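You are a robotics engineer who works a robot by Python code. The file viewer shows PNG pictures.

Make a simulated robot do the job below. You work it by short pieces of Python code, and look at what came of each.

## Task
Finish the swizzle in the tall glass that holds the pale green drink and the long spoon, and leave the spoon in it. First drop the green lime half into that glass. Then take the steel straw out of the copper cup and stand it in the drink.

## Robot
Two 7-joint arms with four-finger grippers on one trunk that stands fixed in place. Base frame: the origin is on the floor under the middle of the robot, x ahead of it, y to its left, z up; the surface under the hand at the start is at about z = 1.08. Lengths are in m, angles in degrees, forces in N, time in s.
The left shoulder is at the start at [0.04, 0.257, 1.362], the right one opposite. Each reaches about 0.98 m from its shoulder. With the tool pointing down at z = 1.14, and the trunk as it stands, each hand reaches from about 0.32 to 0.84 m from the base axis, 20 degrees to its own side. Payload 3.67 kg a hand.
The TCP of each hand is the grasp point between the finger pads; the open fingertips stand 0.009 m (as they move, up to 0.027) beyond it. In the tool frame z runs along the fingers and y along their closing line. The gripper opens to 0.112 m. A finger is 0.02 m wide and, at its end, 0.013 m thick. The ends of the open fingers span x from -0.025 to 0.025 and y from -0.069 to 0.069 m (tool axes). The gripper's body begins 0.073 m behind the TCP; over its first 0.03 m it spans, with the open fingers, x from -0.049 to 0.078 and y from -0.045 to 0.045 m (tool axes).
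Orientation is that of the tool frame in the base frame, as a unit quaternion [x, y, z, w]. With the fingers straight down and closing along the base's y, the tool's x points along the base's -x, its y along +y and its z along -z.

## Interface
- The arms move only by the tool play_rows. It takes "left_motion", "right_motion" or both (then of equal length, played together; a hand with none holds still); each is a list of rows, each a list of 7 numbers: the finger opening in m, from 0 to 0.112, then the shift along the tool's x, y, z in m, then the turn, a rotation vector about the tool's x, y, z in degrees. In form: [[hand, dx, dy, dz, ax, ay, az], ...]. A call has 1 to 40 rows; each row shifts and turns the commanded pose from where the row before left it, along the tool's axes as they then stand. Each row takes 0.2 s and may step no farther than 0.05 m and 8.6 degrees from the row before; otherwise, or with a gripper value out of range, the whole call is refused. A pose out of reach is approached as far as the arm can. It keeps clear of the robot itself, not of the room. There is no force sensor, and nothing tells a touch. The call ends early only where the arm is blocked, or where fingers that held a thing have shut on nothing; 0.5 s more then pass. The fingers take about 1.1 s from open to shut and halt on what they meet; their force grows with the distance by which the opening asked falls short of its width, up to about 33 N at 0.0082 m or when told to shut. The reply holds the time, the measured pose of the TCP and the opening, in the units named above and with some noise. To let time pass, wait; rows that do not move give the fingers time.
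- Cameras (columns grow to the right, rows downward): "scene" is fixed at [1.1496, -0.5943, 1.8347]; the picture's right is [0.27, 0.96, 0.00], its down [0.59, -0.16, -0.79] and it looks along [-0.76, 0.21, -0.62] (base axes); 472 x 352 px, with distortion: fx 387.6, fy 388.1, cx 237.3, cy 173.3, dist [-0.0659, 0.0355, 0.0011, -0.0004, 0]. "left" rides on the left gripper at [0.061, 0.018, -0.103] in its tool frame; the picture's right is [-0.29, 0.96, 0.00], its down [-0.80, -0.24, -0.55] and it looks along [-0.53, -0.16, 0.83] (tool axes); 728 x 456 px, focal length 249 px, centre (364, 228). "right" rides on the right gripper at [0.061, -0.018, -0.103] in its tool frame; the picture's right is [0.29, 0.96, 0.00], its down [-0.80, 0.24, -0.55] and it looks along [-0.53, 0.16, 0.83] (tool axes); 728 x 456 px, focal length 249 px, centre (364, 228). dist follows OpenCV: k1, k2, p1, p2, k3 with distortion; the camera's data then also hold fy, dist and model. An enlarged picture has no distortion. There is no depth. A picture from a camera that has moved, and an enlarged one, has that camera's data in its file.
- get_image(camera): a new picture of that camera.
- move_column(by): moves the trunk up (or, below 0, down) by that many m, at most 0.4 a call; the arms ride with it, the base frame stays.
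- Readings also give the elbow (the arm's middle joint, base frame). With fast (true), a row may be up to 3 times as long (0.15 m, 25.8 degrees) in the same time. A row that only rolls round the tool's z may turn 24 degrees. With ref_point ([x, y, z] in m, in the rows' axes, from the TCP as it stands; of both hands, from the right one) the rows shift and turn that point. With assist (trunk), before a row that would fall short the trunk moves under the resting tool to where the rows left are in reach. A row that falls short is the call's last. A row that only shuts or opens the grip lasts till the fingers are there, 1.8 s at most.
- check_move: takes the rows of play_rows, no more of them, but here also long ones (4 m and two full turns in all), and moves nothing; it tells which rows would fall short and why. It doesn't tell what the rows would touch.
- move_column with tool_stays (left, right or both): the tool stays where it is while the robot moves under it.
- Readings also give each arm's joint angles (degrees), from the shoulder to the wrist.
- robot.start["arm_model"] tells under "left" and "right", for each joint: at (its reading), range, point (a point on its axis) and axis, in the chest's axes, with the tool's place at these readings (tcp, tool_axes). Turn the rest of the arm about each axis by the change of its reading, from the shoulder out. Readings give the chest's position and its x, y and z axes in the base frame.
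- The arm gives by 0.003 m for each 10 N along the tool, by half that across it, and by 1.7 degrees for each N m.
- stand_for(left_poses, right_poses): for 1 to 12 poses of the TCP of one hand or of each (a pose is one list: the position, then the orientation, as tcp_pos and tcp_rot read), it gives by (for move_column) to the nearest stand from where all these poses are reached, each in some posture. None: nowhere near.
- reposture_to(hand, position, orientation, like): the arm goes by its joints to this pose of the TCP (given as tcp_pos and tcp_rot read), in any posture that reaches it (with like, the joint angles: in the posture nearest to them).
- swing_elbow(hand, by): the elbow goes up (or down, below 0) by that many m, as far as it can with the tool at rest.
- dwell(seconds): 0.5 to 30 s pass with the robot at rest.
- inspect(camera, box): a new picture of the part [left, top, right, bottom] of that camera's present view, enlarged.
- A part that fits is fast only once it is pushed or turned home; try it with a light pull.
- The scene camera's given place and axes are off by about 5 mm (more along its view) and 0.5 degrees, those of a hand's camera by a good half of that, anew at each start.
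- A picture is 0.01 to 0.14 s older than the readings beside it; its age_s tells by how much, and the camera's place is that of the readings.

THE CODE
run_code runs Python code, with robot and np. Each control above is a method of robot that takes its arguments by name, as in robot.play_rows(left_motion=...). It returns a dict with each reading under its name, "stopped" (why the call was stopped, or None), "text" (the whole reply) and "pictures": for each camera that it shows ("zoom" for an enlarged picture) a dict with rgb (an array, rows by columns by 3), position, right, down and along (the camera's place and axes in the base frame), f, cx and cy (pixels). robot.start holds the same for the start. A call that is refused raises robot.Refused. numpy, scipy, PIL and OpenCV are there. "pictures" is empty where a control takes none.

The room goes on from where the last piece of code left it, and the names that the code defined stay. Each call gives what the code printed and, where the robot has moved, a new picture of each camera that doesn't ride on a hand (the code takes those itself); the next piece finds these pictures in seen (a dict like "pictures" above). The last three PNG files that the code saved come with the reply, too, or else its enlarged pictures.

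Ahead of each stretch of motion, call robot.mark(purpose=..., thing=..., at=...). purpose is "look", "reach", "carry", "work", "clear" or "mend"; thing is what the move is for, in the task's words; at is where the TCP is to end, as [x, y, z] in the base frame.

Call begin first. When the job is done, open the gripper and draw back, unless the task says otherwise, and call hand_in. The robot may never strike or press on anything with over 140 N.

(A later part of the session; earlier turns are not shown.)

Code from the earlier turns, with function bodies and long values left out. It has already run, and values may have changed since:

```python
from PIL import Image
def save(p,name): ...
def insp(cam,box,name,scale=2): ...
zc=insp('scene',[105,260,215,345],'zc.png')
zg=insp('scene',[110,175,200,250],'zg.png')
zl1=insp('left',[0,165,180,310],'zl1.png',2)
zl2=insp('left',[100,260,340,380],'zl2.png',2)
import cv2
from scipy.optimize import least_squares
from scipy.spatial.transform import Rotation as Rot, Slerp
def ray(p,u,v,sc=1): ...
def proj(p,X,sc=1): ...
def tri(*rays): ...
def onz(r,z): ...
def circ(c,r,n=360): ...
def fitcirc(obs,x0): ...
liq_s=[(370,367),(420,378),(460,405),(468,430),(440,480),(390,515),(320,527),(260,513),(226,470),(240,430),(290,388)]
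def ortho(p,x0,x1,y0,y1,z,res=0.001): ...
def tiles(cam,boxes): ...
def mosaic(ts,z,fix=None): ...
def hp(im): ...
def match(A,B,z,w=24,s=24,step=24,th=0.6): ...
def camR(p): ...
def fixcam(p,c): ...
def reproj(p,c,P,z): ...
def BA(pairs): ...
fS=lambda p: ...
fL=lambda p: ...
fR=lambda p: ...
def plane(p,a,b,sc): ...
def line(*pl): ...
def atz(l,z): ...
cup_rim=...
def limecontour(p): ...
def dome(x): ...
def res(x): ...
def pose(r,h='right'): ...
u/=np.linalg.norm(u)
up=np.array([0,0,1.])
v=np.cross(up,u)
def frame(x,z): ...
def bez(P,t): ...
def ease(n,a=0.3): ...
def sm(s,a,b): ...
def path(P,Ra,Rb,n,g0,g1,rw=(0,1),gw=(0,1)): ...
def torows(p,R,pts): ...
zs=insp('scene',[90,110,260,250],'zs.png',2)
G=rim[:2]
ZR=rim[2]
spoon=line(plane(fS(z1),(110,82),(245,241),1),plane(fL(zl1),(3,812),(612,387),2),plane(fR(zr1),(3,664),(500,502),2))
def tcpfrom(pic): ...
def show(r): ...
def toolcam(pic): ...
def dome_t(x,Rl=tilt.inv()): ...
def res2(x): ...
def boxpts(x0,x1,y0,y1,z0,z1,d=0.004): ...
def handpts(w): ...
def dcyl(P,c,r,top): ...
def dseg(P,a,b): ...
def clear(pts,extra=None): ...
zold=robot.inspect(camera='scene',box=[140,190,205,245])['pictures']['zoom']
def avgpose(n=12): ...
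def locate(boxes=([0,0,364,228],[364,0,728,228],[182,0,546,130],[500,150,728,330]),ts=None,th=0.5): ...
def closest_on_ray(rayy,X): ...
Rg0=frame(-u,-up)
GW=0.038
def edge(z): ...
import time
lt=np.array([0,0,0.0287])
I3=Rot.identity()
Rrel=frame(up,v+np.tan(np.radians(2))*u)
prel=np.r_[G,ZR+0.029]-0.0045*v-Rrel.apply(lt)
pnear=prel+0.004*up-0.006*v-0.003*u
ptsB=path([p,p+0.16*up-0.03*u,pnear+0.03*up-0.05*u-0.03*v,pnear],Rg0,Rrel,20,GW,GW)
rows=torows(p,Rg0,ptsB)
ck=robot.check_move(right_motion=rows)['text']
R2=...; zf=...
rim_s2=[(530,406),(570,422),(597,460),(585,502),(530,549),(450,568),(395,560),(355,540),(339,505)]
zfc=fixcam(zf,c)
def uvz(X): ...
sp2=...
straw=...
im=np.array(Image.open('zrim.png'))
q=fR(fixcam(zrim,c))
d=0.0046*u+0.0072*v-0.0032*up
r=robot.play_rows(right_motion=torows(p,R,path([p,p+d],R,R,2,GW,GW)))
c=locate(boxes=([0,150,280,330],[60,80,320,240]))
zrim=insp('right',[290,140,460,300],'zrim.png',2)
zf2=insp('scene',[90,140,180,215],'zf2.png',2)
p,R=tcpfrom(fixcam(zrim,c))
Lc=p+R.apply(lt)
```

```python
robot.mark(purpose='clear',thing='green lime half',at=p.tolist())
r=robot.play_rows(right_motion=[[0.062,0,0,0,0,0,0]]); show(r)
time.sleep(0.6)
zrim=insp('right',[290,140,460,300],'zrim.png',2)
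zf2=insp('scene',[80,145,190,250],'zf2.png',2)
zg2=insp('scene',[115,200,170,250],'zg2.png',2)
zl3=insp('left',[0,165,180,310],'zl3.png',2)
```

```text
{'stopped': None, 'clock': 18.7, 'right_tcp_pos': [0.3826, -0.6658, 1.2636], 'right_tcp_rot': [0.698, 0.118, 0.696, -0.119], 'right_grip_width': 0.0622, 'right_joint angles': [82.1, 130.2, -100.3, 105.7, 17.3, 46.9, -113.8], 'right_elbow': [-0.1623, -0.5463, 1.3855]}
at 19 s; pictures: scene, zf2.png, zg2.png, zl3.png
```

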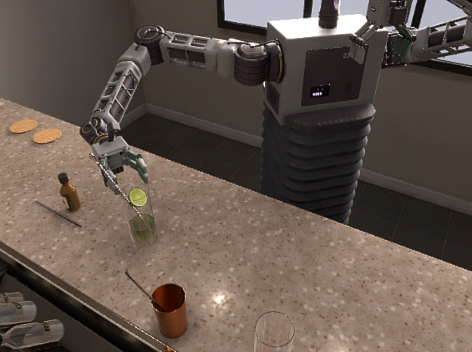

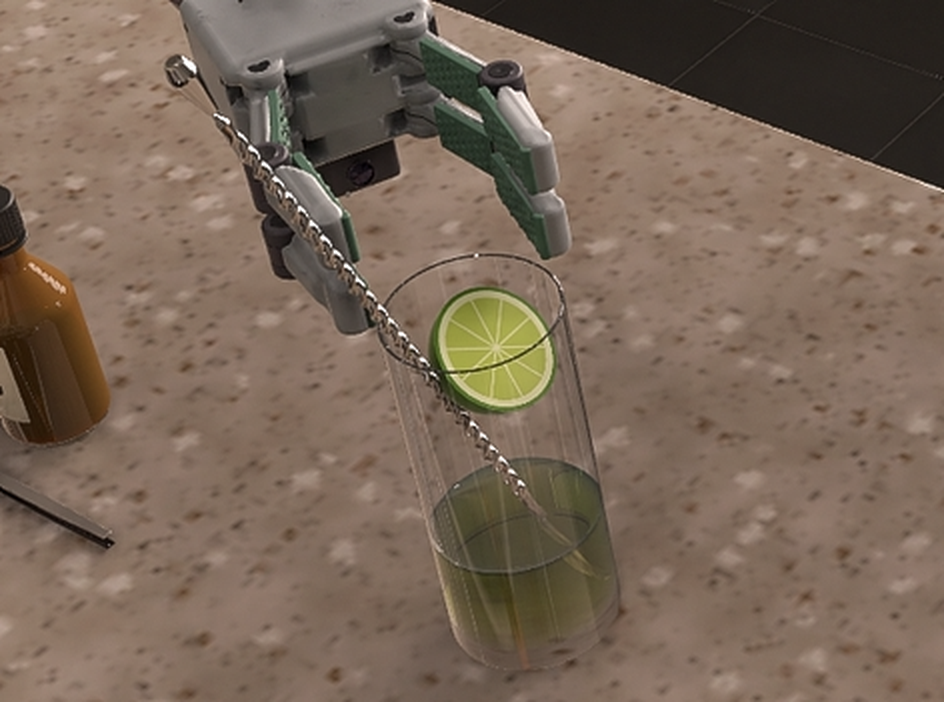

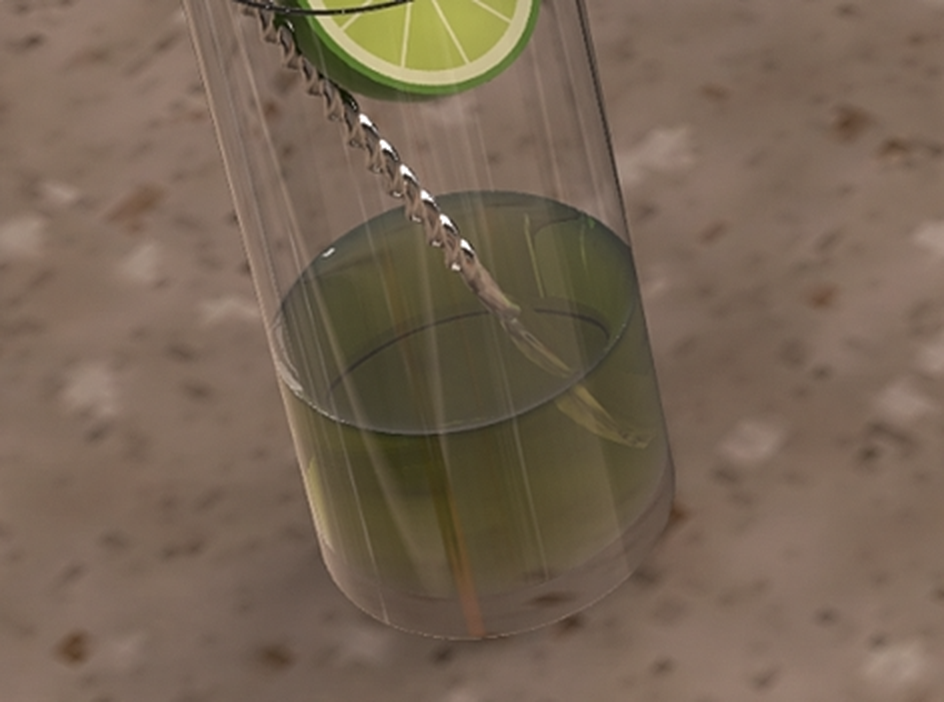

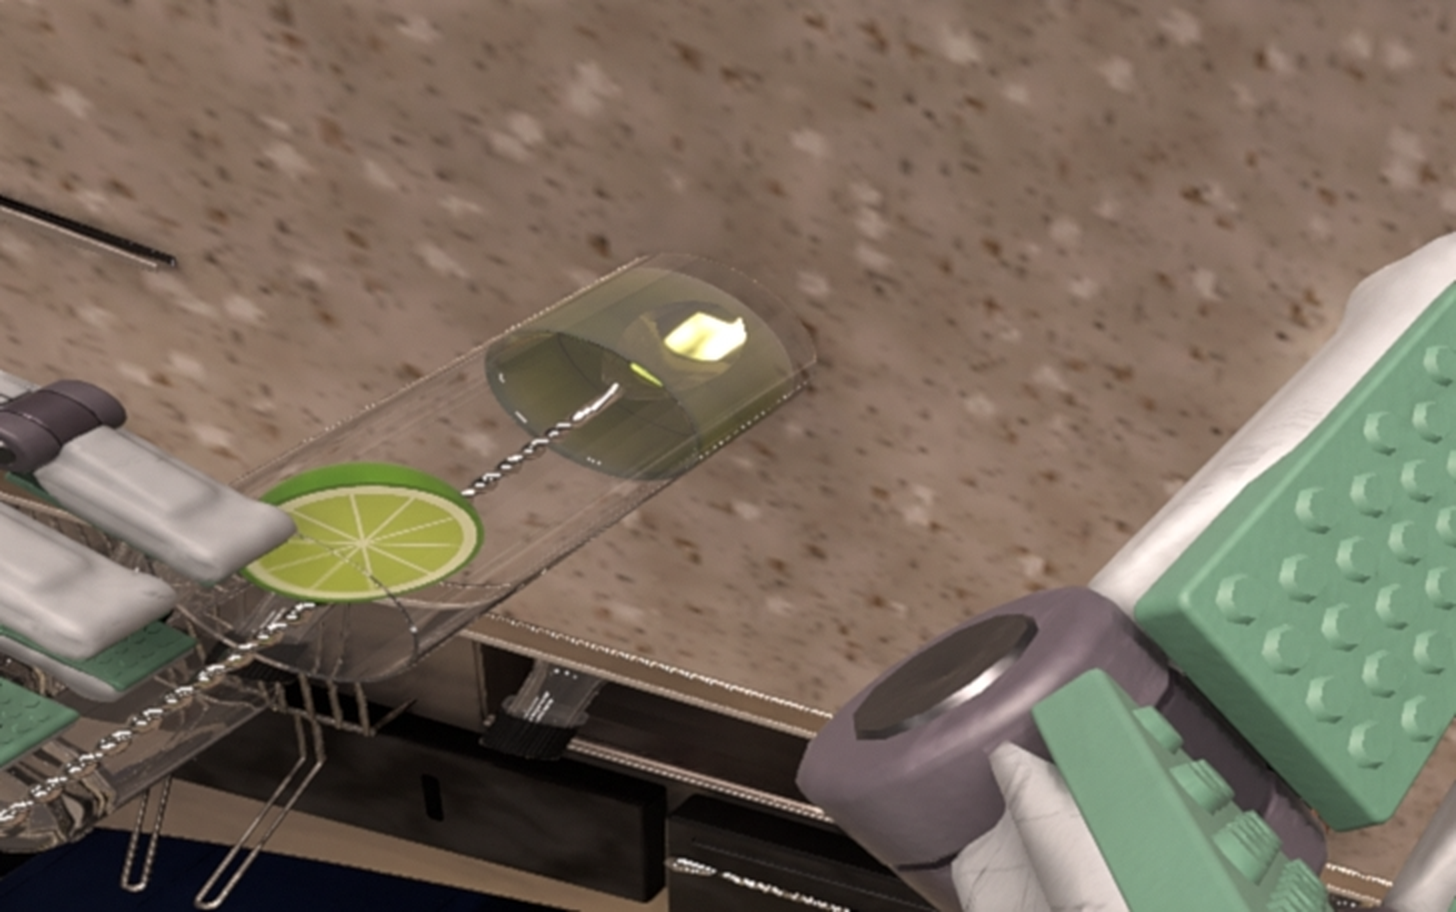

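```python
zl4=insp('scene',[110,172,170,222],'zl4.png',2)
zrim=insp('right',[290,170,440,305],'zrim.png',2)
c=locate(boxes=([0,150,280,330],[60,80,320,240]))
p,R=tcpfrom(fixcam(zrim,c)); print(p)
X,e=tri(ray(fS(zf2),496,347,2),ray(fL(zl3),362,543,2)); print(uvz(X),e)
liq2=[(480,191),(560,203),(620,238),(640,280),(610,350),(530,412),(425,434),(340,421),(285,380),(272,335),(310,265),(390,211)]
s=least_squares(lambda z:[np.hypot(*(onz(ray(fS(zg2),a,b,2),z[0])[:2]-G))-z[1] for a,b in liq2],[1.13,.03]); print('liquid now',s.x)
s=least_squares(lambda z:[np.hypot(*(onz(ray(fS(zg),a,b,2),z[0])[:2]-G))-z[1] for a,b in liq_s],[1.13,.03]); print('liquid before',s.x)
```

```text
matches 2734 res 8.64265576153711e-05 [ 0.0015  0.0015 -0.0013 -0.0003  0.0018  0.    ]
[ 0.3819 -0.6678  1.2623]
[ -6.3  -1.  -20.9] [0.0001, 0.0001]
liquid now [1.1327 0.0316]
liquid before [1.1303 0.031 ]
at 19 s; pictures: zl4.png, zrim.png
```

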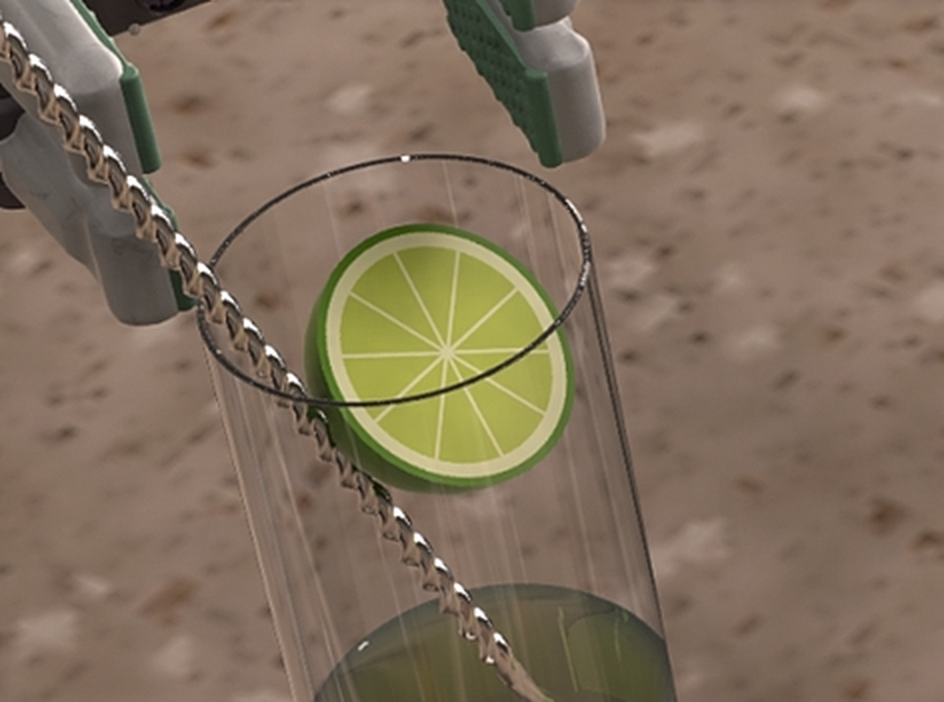

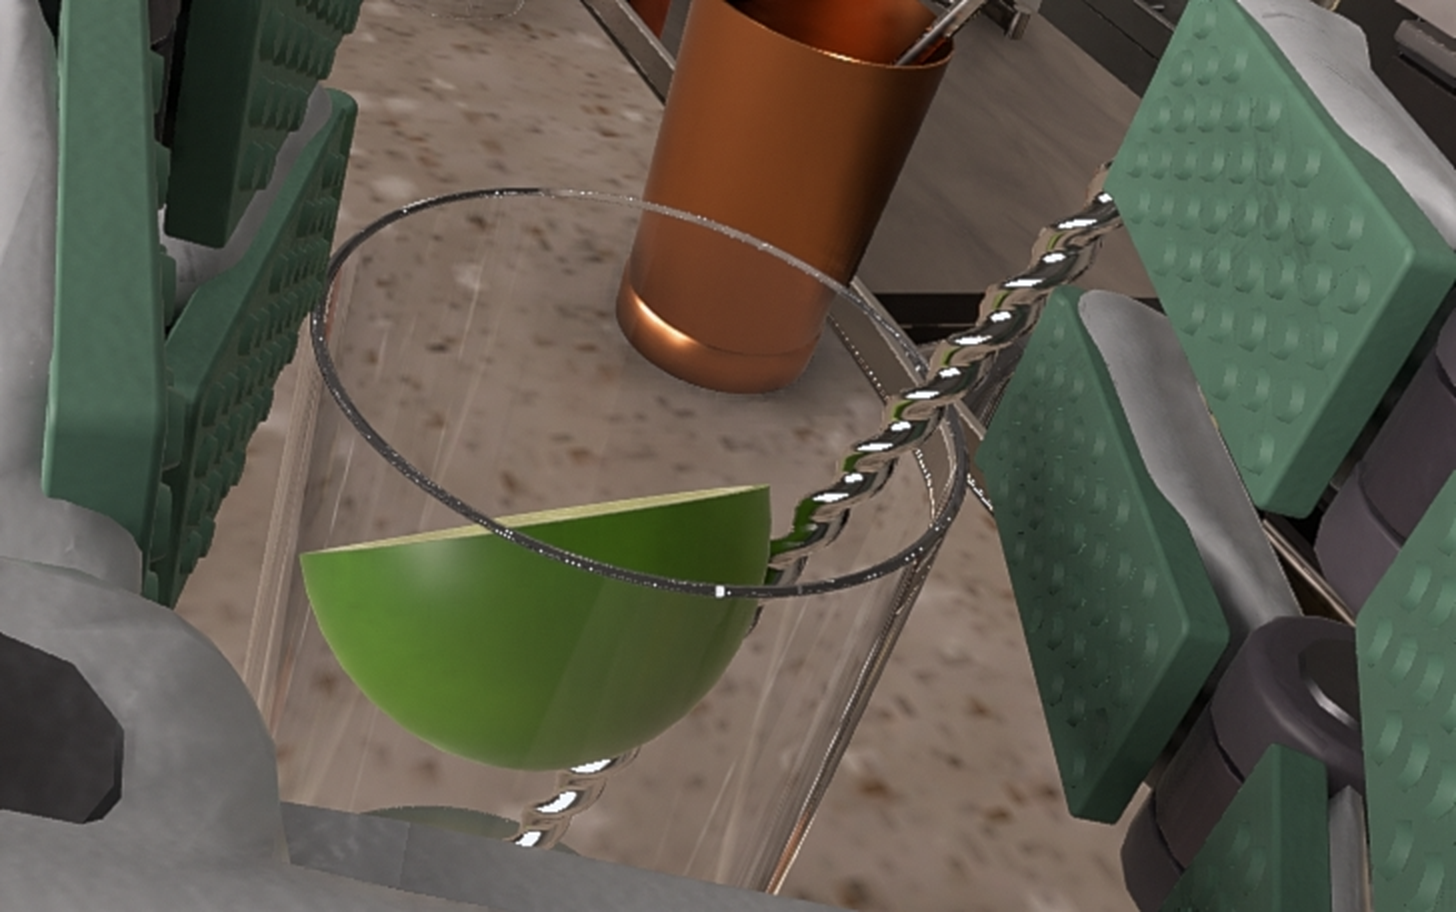

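```python
Lc=X; zrc=fR(fixcam(zrim,c))
ring_s=[(425,232),(490,250),(545,305),(565,375),(545,440),(470,478),(400,460),(345,400),(326,325),(355,260)]
ring_l=[(380,485),(440,494),(477,528),(440,575),(350,598),(280,590),(250,570),(300,497)]
def resn(x):
    n=x[0]*u+x[1]*v+up; n/=np.linalg.norm(n); o_=[]
    for pic,pts in((fS(zl4),ring_s),(fL(zl3),ring_l)):
        for a,b in pts:
            o,d=ray(pic,a,b,2); Y=o+d*((Lc-o)@n)/(d@n); o_.append(np.linalg.norm(Y-Lc)-x[2])
    return o_
s=least_squares(resn,[-.4,.7,.023]); nL=s.x[0]*u+s.x[1]*v+up; nL/=np.linalg.norm(nL); print('n',nL@u,nL@v,nL[2],s.x[2],np.std(s.fun))
LP=dome_t(Lc,frame(u,nL)); print('lime top/bottom rel rim',LP[:,2].max()-ZR,LP[:,2].min()-ZR)
sp2=line(plane(fS(zf2),(220,120),(522,490),2),plane(zrc,(530,838),(1105,205),2),plane(fL(zl3),(3,812),(612,390),2)); print(uvz(atz(sp2,ZR)),uvz(atz(sp2,1.1)))
rim_r=[(500,191),(400,212),(330,275),(322,360),(400,465),(540,548),(720,592),(850,580),(945,520),(955,430),(880,320),(760,245),(620,200)]
print('rim',fitcirc([(zrc,2,rim_r),(fS(zl4),2,[(405,158),(500,167),(570,208),(587,260),(550,330),(460,386),(350,404),(260,390),(205,335),(225,245),(300,186)])],[*G,ZR,.032]))
zz=robot.inspect(camera='scene',box=[90,140,180,215])['pictures']['zoom']
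for z in (1.129,1.130,1.131,1.132,1.133,1.134): print(z,proj(fS(zz),circ(np.r_[G,z],.031),2)[:,1].min(),proj(fS(zg),circ(np.r_[G,z],.031),2)[:,1].min(),proj(fS(zg2),circ(np.r_[G,z],.031),2)[:,1].min())
im=np.full((700,700,3),255,np.uint8); k=10
def px(P): P=np.atleast_2d(P)-np.r_[G,ZR]; return np.c_[350+k*1000*(P@u),350-k*1000*(P@v)].astype(np.int32)
cv2.circle(im,(350,350),310,(0,0,0),1);cv2.circle(im,(350,350),287,(150,150,150),1)
cv2.fillPoly(im,[cv2.convexHull(px(LP))],(100,200,50))
cv2.polylines(im,[px(np.array([atz(sp2,ZR),atz(sp2,1.09)]))],False,(80,80,80),45)
Image.fromarray(im).save('o.png')
zg3=insp('scene',[110,175,200,250],'zg3.png')
zcr=insp('right',[340,110,460,220],'zcr.png',2)
```

```text
n -0.3553959914086324 0.6128336803676002 0.7057822394320908 0.022446158493414466 0.00040336928773759275
lime top/bottom rel rim -0.0040682255957165125 -0.0452596516897108
[26.8 -0.7  0. ] [ -18.    -0.5 -134.2]
rim (array([ 0.4135, -0.6565,  1.2338,  0.0321]), array([ 0.0001,  0.0001, -0.0003,  0.    , -0.    , -0.    ,  0.0002,  0.0001,  0.0001, -0.0002,  0.0001, -0.    ,  0.0001,  0.0001, -0.0003,  0.0001,  0.0002,
       -0.0001,  0.    , -0.0003,  0.0004, -0.0002, -0.0004,  0.0002]))
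1.129 696.7236088578634 369.3510226282152 205.1255383032899
1.13 694.1352718160255 366.75980629716014 201.2451202252156
1.131 691.5437536155919 364.16540526876014 197.35993297484094
1.132 688.9490483883216 361.5678136682463 193.46996775453692
1.133 686.3511502515287 358.96702560638886 189.57521574501948
1.134 683.750053308043 356.3630351794574 185.675668105289
at 19 s; pictures: o.png, zg3.png, zcr.png
```

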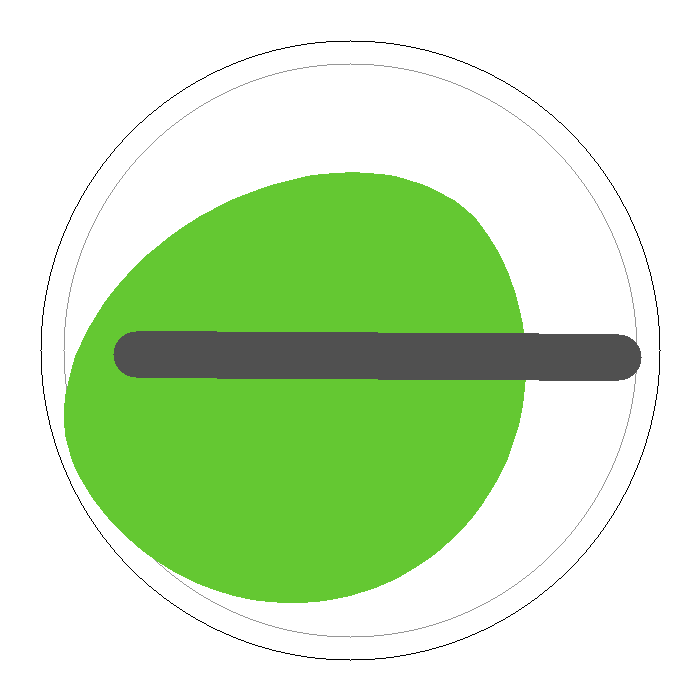

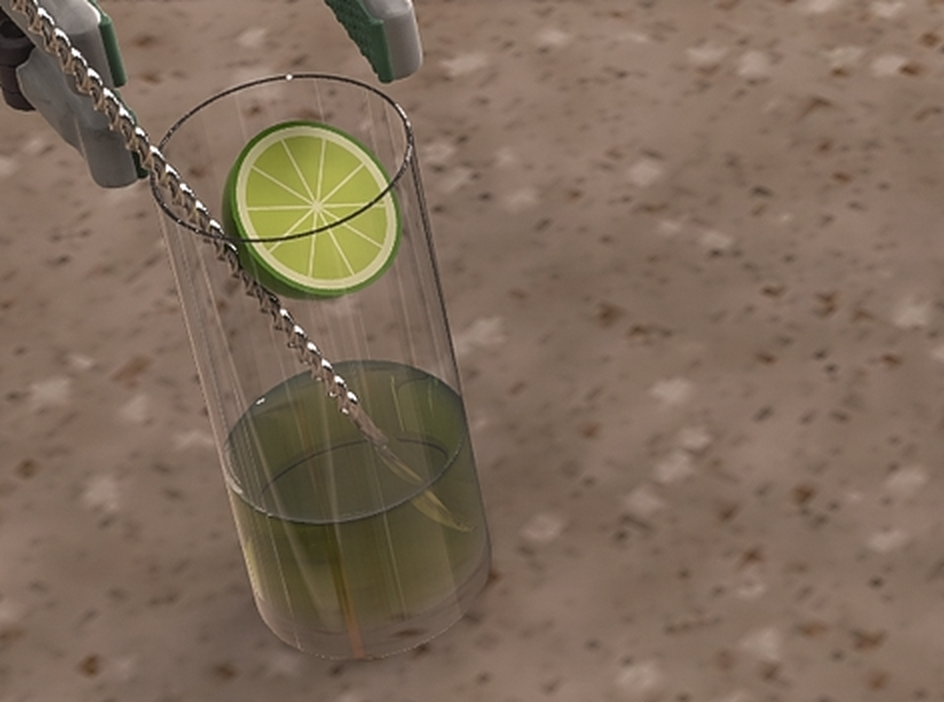

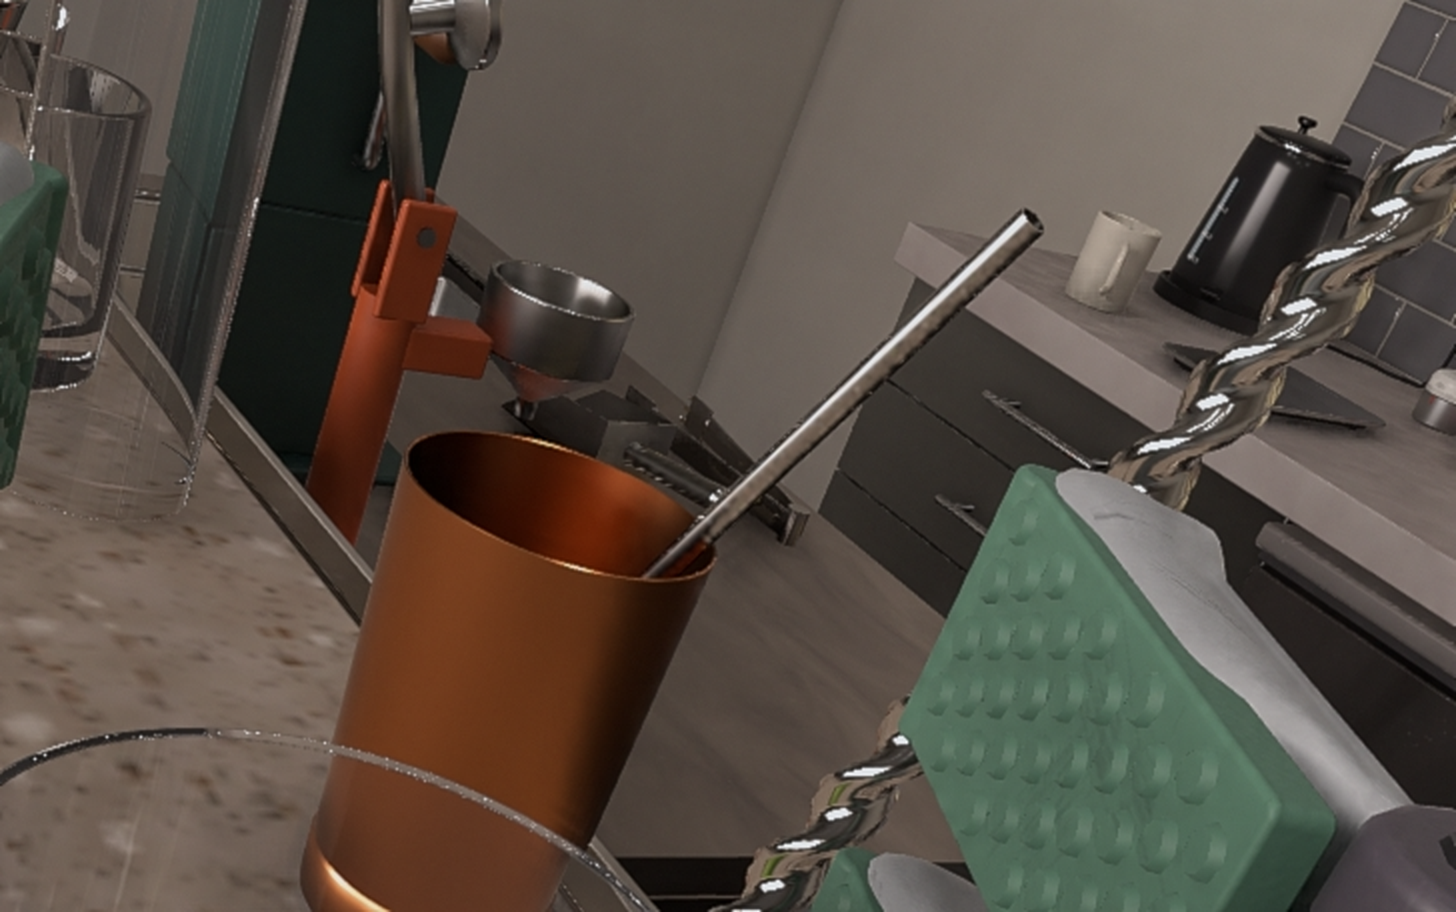

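```python
zz2=robot.inspect(camera='scene',box=[145,185,205,235])['pictures']['zoom']
zz3=robot.inspect(camera='scene',box=[140,180,215,240])['pictures']['zoom']
for z in (1.130,1.131,1.132,1.133): print(z,[round(proj(fS(q),circ(np.r_[G,z],.031),2)[:,1].min(),1) for q in (zs,zz2,zold,zz3)])
zcc=fR(fixcam(zcr,c))
cup_r=[(407,455),(430,436),(470,432),(560,447),(640,480),(715,555),(690,577),(630,577),(540,558),(450,515)]
cupf=fitcirc([(zcc,2,cup_r),(fS(zc),2,cup_rim)],[.685,-.615,1.18,.033]); print(cupf); CUP=cupf[0][:2]; ZC=cupf[0][2]
straw=line(plane(fS(zc),(201,103),(518,428),2),plane(fL(zl2),(197,653),(362,532),2),plane(zcc,(1033,219),(662,571),2)); print('straw',straw)
stop_,e=tri(ray(fS(zc),201,103,2),ray(fL(zl2),197,651,2),ray(zcc,1033,219,2)); print(stop_,e)
for L in (0.195,0.2,0.205): b=stop_-L*straw[1]; print(L,b,np.hypot(*(b[:2]-CUP)))
print('at rim',np.hypot(*(atz(straw,ZC)[:2]-CUP)), 'dia',26/2/zc['f']*((stop_-zc['position'])@zc['along']))
za2=insp('scene',[60,140,260,290],'za2.png',3)
```

```text
1.13 [np.float64(522.2), np.float64(412.1), np.float64(310.7), np.float64(401.7)]
1.131 [np.float64(520.8), np.float64(408.2), np.float64(307.1), np.float64(398.4)]
1.132 [np.float64(519.4), np.float64(404.3), np.float64(303.6), np.float64(395.2)]
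1.133 [np.float64(518.0), np.float64(400.4), np.float64(300.0), np.float64(391.9)]
(array([ 0.6849, -0.6158,  1.1791,  0.0335]), array([-0.0006, -0.0007, -0.0006,  0.0007,  0.0006,  0.0002,  0.0002, -0.0006,  0.0006,  0.0007,  0.0002,  0.0004,  0.0003,  0.0004, -0.0005,  0.0001, -0.    ,
       -0.0001, -0.0001, -0.0002, -0.0006, -0.0004]))
straw (array([ 0.6847, -0.6519,  1.2   ]), array([-0.1669, -0.4085,  0.8974]))
[ 0.6724 -0.6808  1.2631] [0.0001, 0.0002, 0.0001]
0.195 [ 0.705  -0.6012  1.0882] 0.024875240311224844
0.2 [ 0.7058 -0.5991  1.0837] 0.026779733085407684
0.205 [ 0.7067 -0.5971  1.0792] 0.028727461944222023
at rim 0.02681906993920889 dia 0.005814581717041935
at 19 s; pictures: za2.png
```

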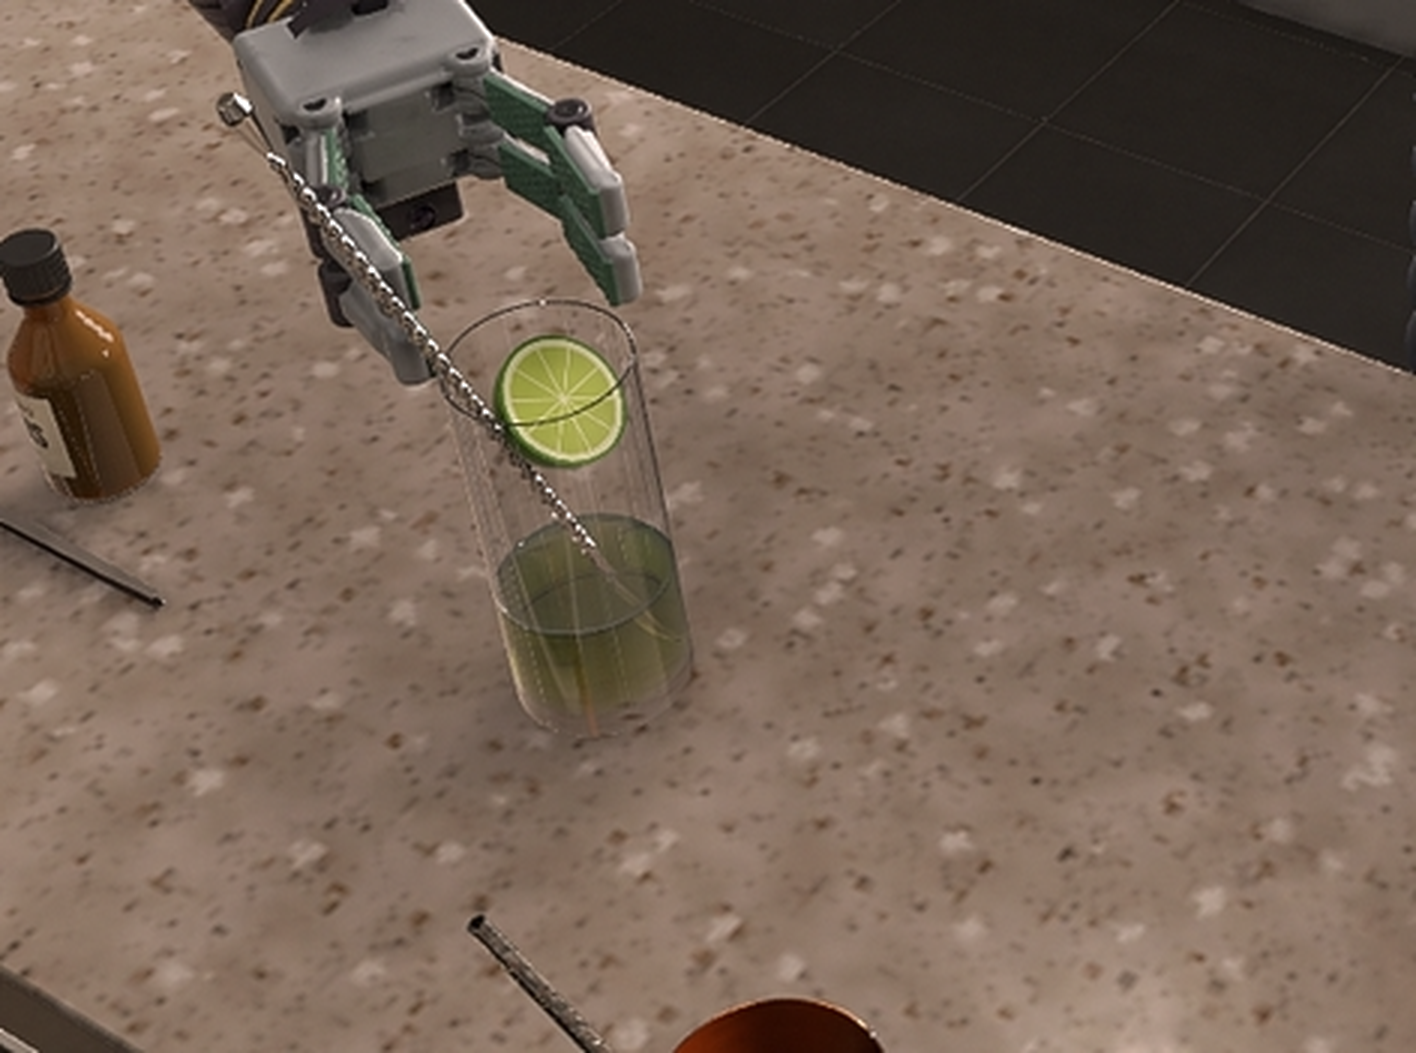

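```python
a=cv2.cvtColor(zg['rgb'],cv2.COLOR_RGB2GRAY).astype(np.float32); b=cv2.cvtColor(zg3['rgb'],cv2.COLOR_RGB2GRAY).astype(np.float32)
print('rim shift px',cv2.phaseCorrelate(a[28:58,100:210],b[28:58,100:210]))
spoon0=spoon; spoon=sp2
sdir=spoon[1]; print('lean',np.degrees(np.arctan2(sdir@u,sdir[2])),np.degrees(np.arctan2(sdir@v,sdir[2])))
Rsp=frame(sdir,v); psp=atz(spoon,ZR+0.055)-Rsp.apply([0,0,0.010])
ptsC=path([p,p-0.012*v+0.012*u+0.016*up,psp-0.045*v+0.002*u,psp-0.022*v,psp],R,Rsp,9,0.062,0.030,rw=(0,0.8),gw=(0.2,1))
clear(ptsC); rowsC=torows(p,R,ptsC)
print(robot.check_move(right_motion=rowsC)['text'])
```

```text
rim shift px ((-0.0427634583290839, 0.02886504018268532), 0.6179943402608236)
lean 18.458895373246808 -0.09768124852488691
[ 0.3808 -0.6708  1.2651] glass 0.006 spoon 0.009 bottle 0.051 cup 0.253 counter 0.135
[ 0.3792 -0.6793  1.2712] glass 0.013 spoon 0.013 bottle 0.047 cup 0.258 counter 0.140
[ 0.3797 -0.6908  1.2778] glass 0.022 spoon 0.016 bottle 0.041 cup 0.262 counter 0.144
[ 0.383  -0.7006  1.2829] glass 0.029 spoon 0.019 bottle 0.037 cup 0.262 counter 0.146
[ 0.3891 -0.7067  1.2863] glass 0.033 spoon 0.019 bottle 0.035 cup 0.258 counter 0.146
[ 0.3976 -0.7086  1.2883] glass 0.033 spoon 0.016 bottle 0.033 cup 0.251 counter 0.146
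[ 0.4077 -0.7067  1.2891] glass 0.033 spoon 0.014 bottle 0.033 cup 0.242 counter 0.146
[ 0.4163 -0.7037  1.2892] glass 0.032 spoon 0.013 bottle 0.033 cup 0.233 counter 0.146
[ 0.42   -0.7022  1.2892] glass 0.032 spoon 0.012 bottle 0.033 cup 0.230 counter 0.146
rows 9 max step 0.0132 4.0
every row is in reach
at 19 s; pictures: scene
```

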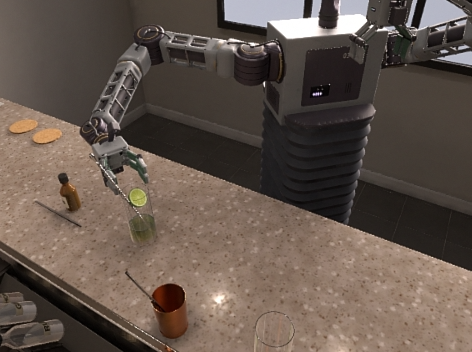

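```python
robot.mark(purpose='mend',thing='long spoon, on which the green lime half is caught',at=psp.tolist())
r=robot.play_rows(right_motion=rowsC); show(r)
c=locate(boxes=([0,150,280,330],[60,80,320,240]))
zrim=insp('right',[280,110,470,300],'zrim.png',2)
zf2=insp('scene',[80,145,190,250],'zf2.png',2)
zrc=fR(fixcam(zrim,c))
p,R=tcpfrom(fixcam(zrim,c)); print(Rsp.inv().apply(p-psp),(Rsp.inv()*R).as_rotvec(degrees=True))
im=np.array(Image.open('zrim.png'))
cv2.polylines(im,[proj(toolcam(zrim),np.array([[-.06,0,.01],[.06,0,.01]]),2).astype(np.int32)],False,(255,0,0),1)
Image.fromarray(im).save('zrim.png')
```

```text
{'stopped': None, 'clock': 21.0, 'right_tcp_pos': [0.4211, -0.7007, 1.2904], 'right_tcp_rot': [0.707, 0.017, 0.665, -0.238], 'right_grip_width': 0.031, 'right_joint angles': [75.0, 122.3, -92.8, 96.0, 20.4, 50.5, -93.1], 'right_elbow': [-0.115, -0.5703, 1.4021]}
matches 2583 res 8.120072106194975e-05 [-0.0001  0.0006 -0.0015 -0.0006  0.0012 -0.0004]
[-0.0001 -0.0003  0.0001] [-0.3151 -0.0326 -0.1869]
at 21 s; pictures: scene, zf2.png, zrim.png
```

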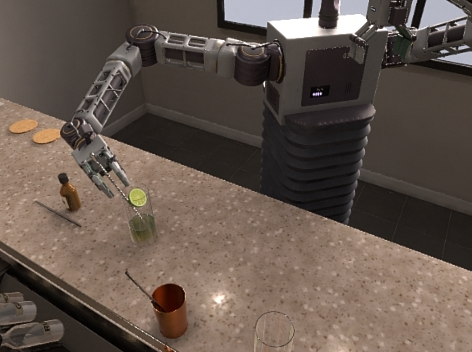

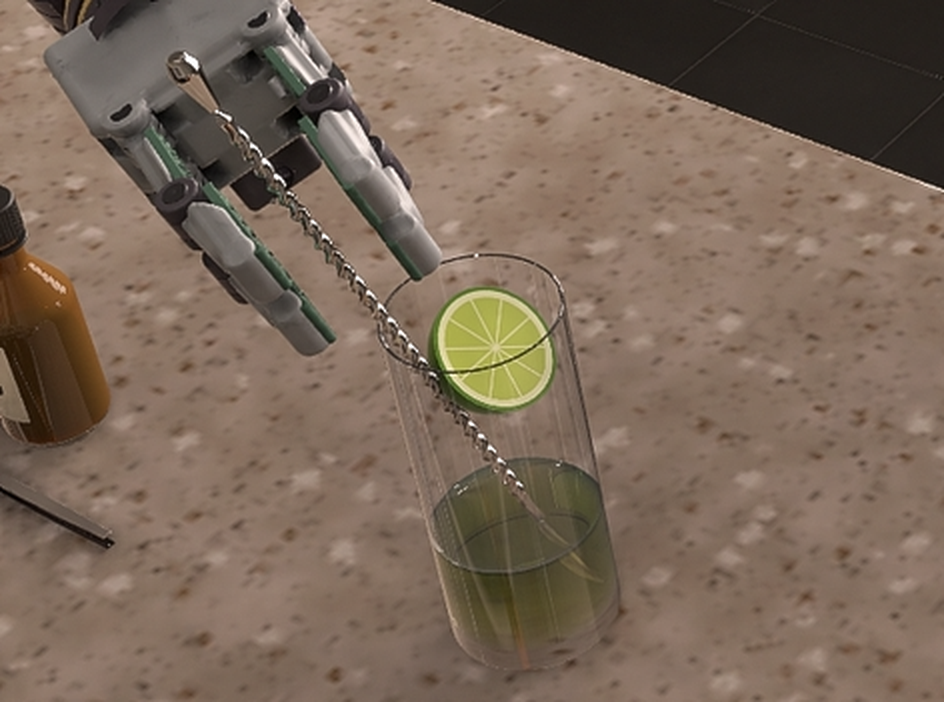

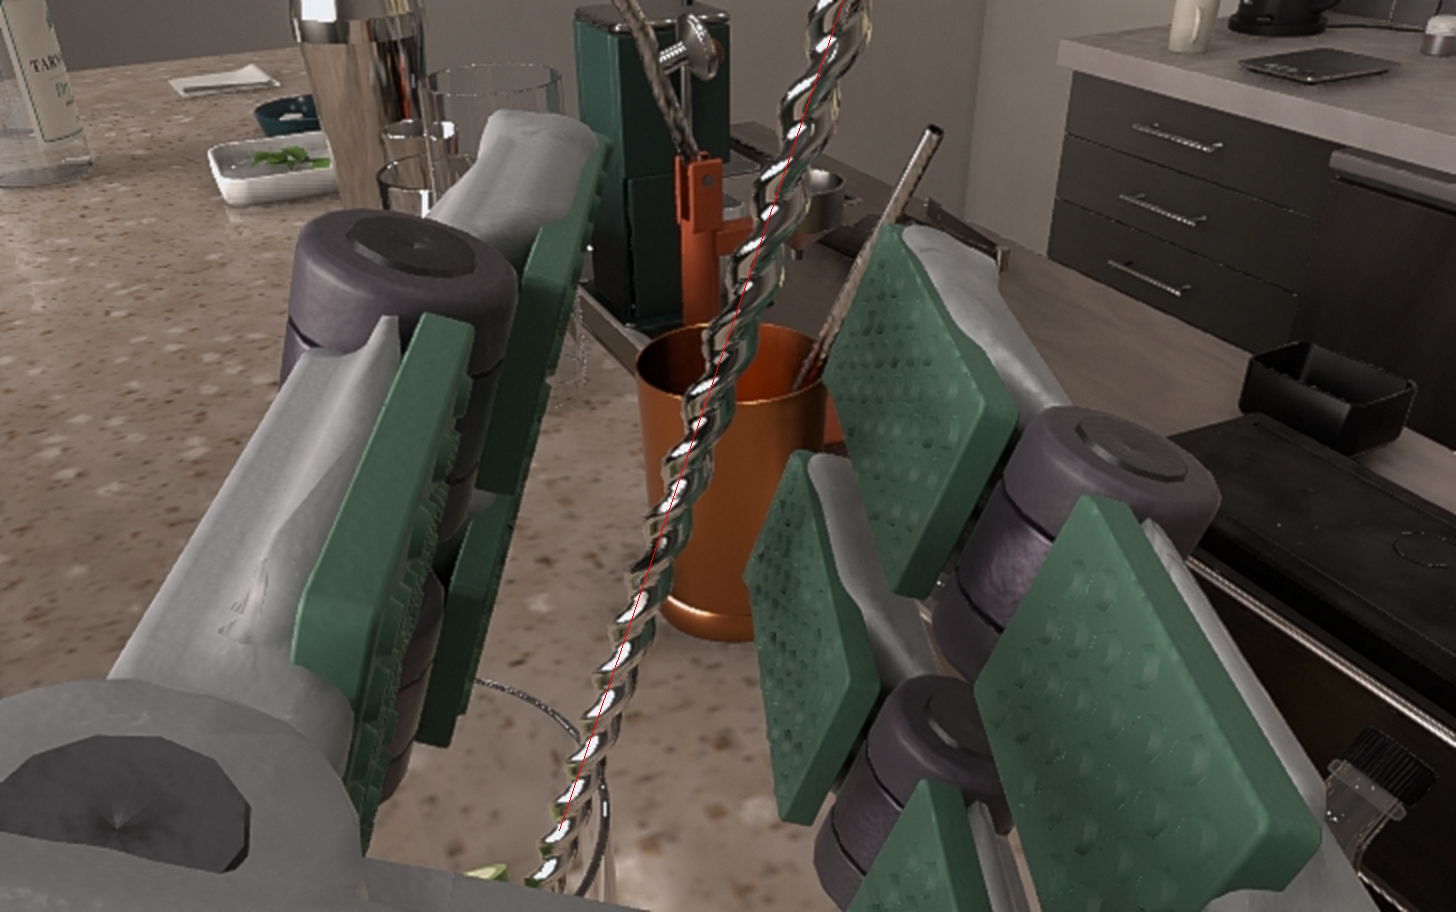

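```python
Q=atz(spoon,ZR); th0=np.radians(18.4); th1=np.radians(4.0)
pts=[]
for s_ in ease(7):
    th=th0+(th1-th0)*s_; D=Rot.from_rotvec(v*(th-th0))
    lift=0.153*(np.cos(th)-np.cos(th0))+0.0015*min(1,s_*4)
    pts.append((Q+D.apply(p-Q+lift*sdir)-0.0002*u*s_,D*R,0.0))
rows=[[0.0,0,0,0,0,0,0]]+torows(p,R,pts)
robot.mark(purpose='mend',thing='long spoon, on which the green lime half is caught',at=pts[-1][0].tolist())
r=robot.play_rows(right_motion=rows); show(r)
time.sleep(0.3)
c=locate(boxes=([0,150,280,330],[60,80,320,240]))
zrim=insp('right',[280,110,470,300],'zrim.png',2)
zf2=insp('scene',[80,145,190,250],'zf2.png',2)
zl3=insp('left',[0,165,180,310],'zl3.png',2)
p,R=tcpfrom(fixcam(zrim,c)); print(p-pts[-1][0],(pts[-1][1].inv()*R).as_rotvec(degrees=True))
```

```text
rows 7 max step 0.0036 2.6
{'stopped': None, 'clock': 23.3, 'right_tcp_pos': [0.4177, -0.6878, 1.303], 'right_tcp_rot': [0.698, 0.107, 0.691, -0.154], 'right_grip_width': 0.005, 'right_joint angles': [78.5, 124.4, -93.0, 99.0, 16.9, 48.9, -104.5], 'right_elbow': [-0.1297, -0.5635, 1.3936]}
matches 3130 res 7.748454449402198e-05 [ 0.0006 -0.0015 -0.0009 -0.0014  0.0004 -0.0008]
[ 0.0003 -0.0005  0.0005] [ 0.2505  0.2073 -0.1318]
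at 23 s; pictures: scene, zrim.png, zf2.png, zl3.png
```

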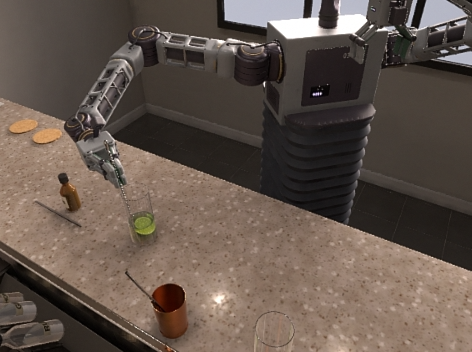

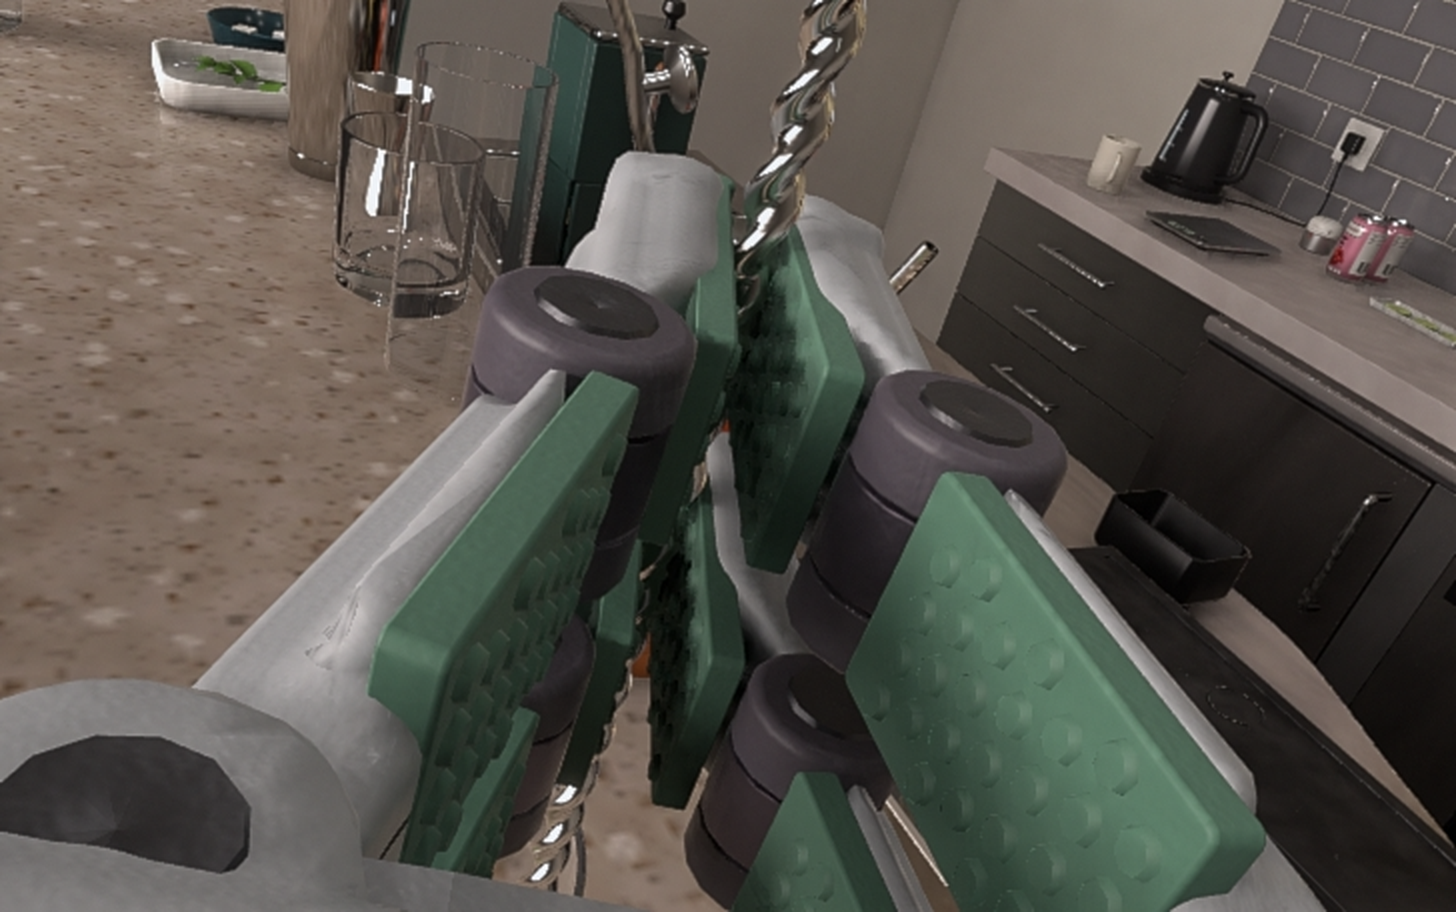

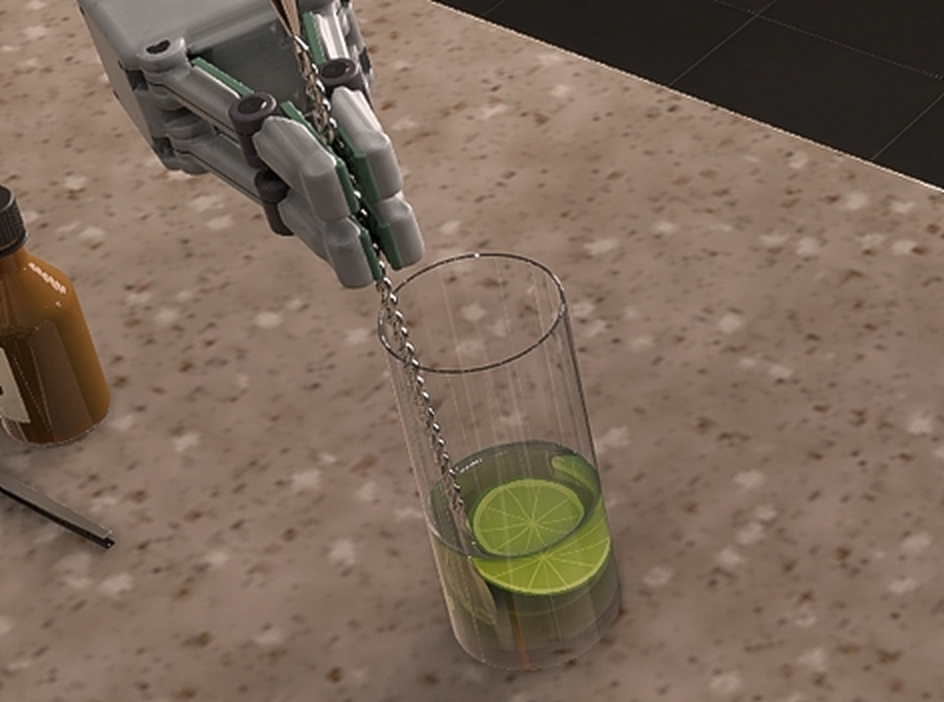

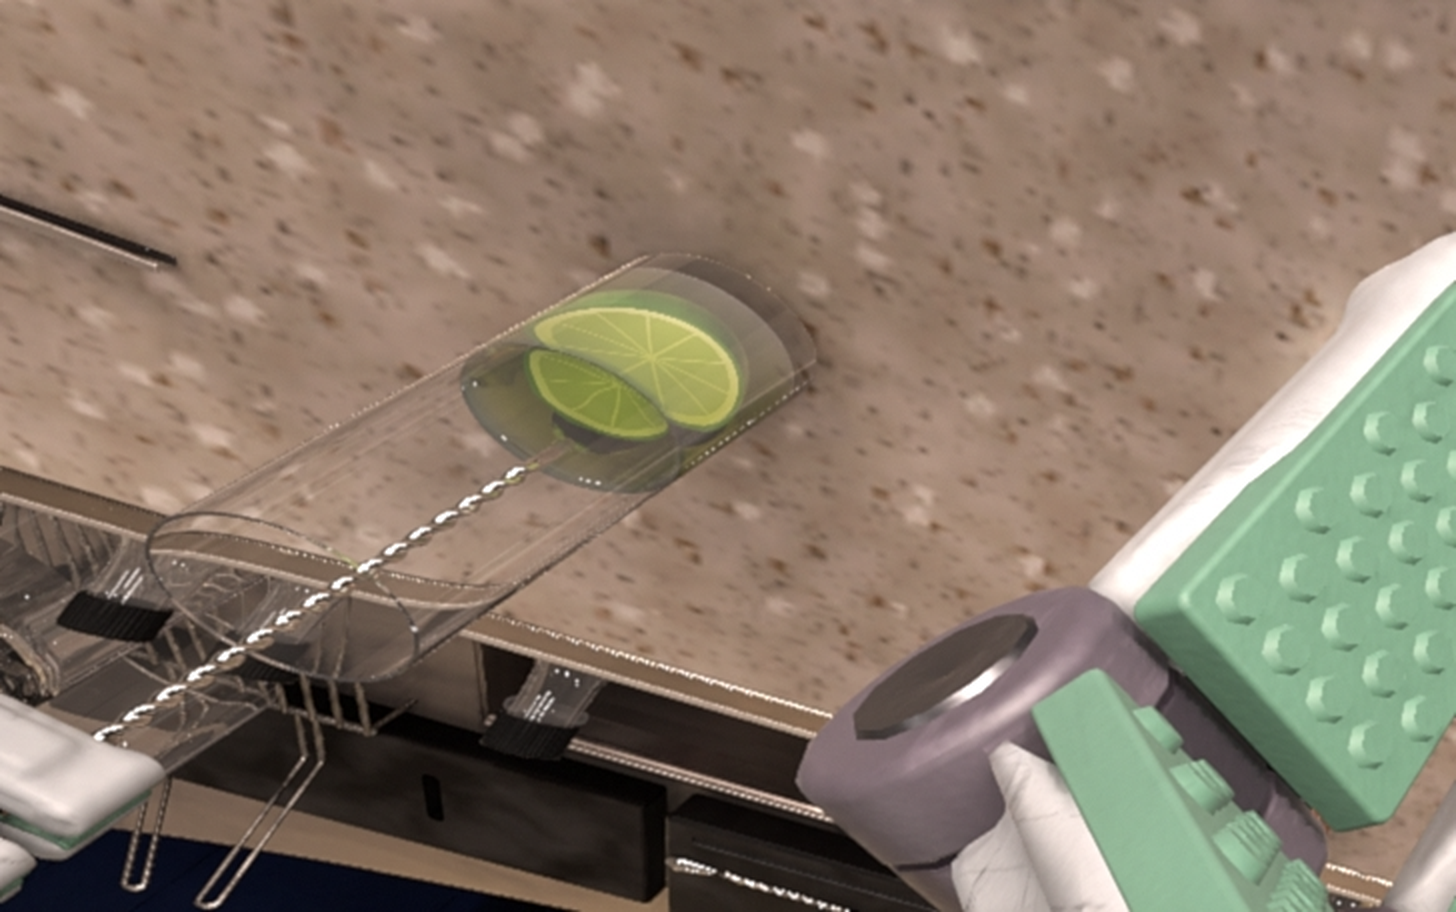

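```python
robot.mark(purpose='clear',thing='long spoon',at=(p-0.002*up).tolist())
r=robot.play_rows(right_motion=[[0,-0.002,0,0,0,0,0],[0.028,0,0,0,0,0,0]]); show(r)
time.sleep(0.5)
c=locate(boxes=([0,150,280,330],[60,80,320,240]))
zrim=insp('right',[280,110,470,300],'zrim.png',2)
zf2=insp('scene',[70,125,190,250],'zf2.png',2)
zl3=insp('left',[0,165,180,310],'zl3.png',2)
p,R=tcpfrom(fixcam(zrim,c)); print(p)
```

```text
{'stopped': None, 'clock': 24.0, 'right_tcp_pos': [0.4165, -0.6874, 1.3005], 'right_tcp_rot': [0.698, 0.106, 0.691, -0.154], 'right_grip_width': 0.0279, 'right_joint angles': [78.6, 124.3, -93.3, 98.9, 17.0, 49.0, -104.7], 'right_elbow': [-0.1295, -0.5664, 1.3952]}
matches 3021 res 7.586986938717954e-05 [ 0.0012  0.0002 -0.0004 -0.0009  0.0006 -0.0012]
[ 0.415  -0.6898  1.2994]
at 24 s; pictures: scene, zrim.png, zf2.png, zl3.png
```

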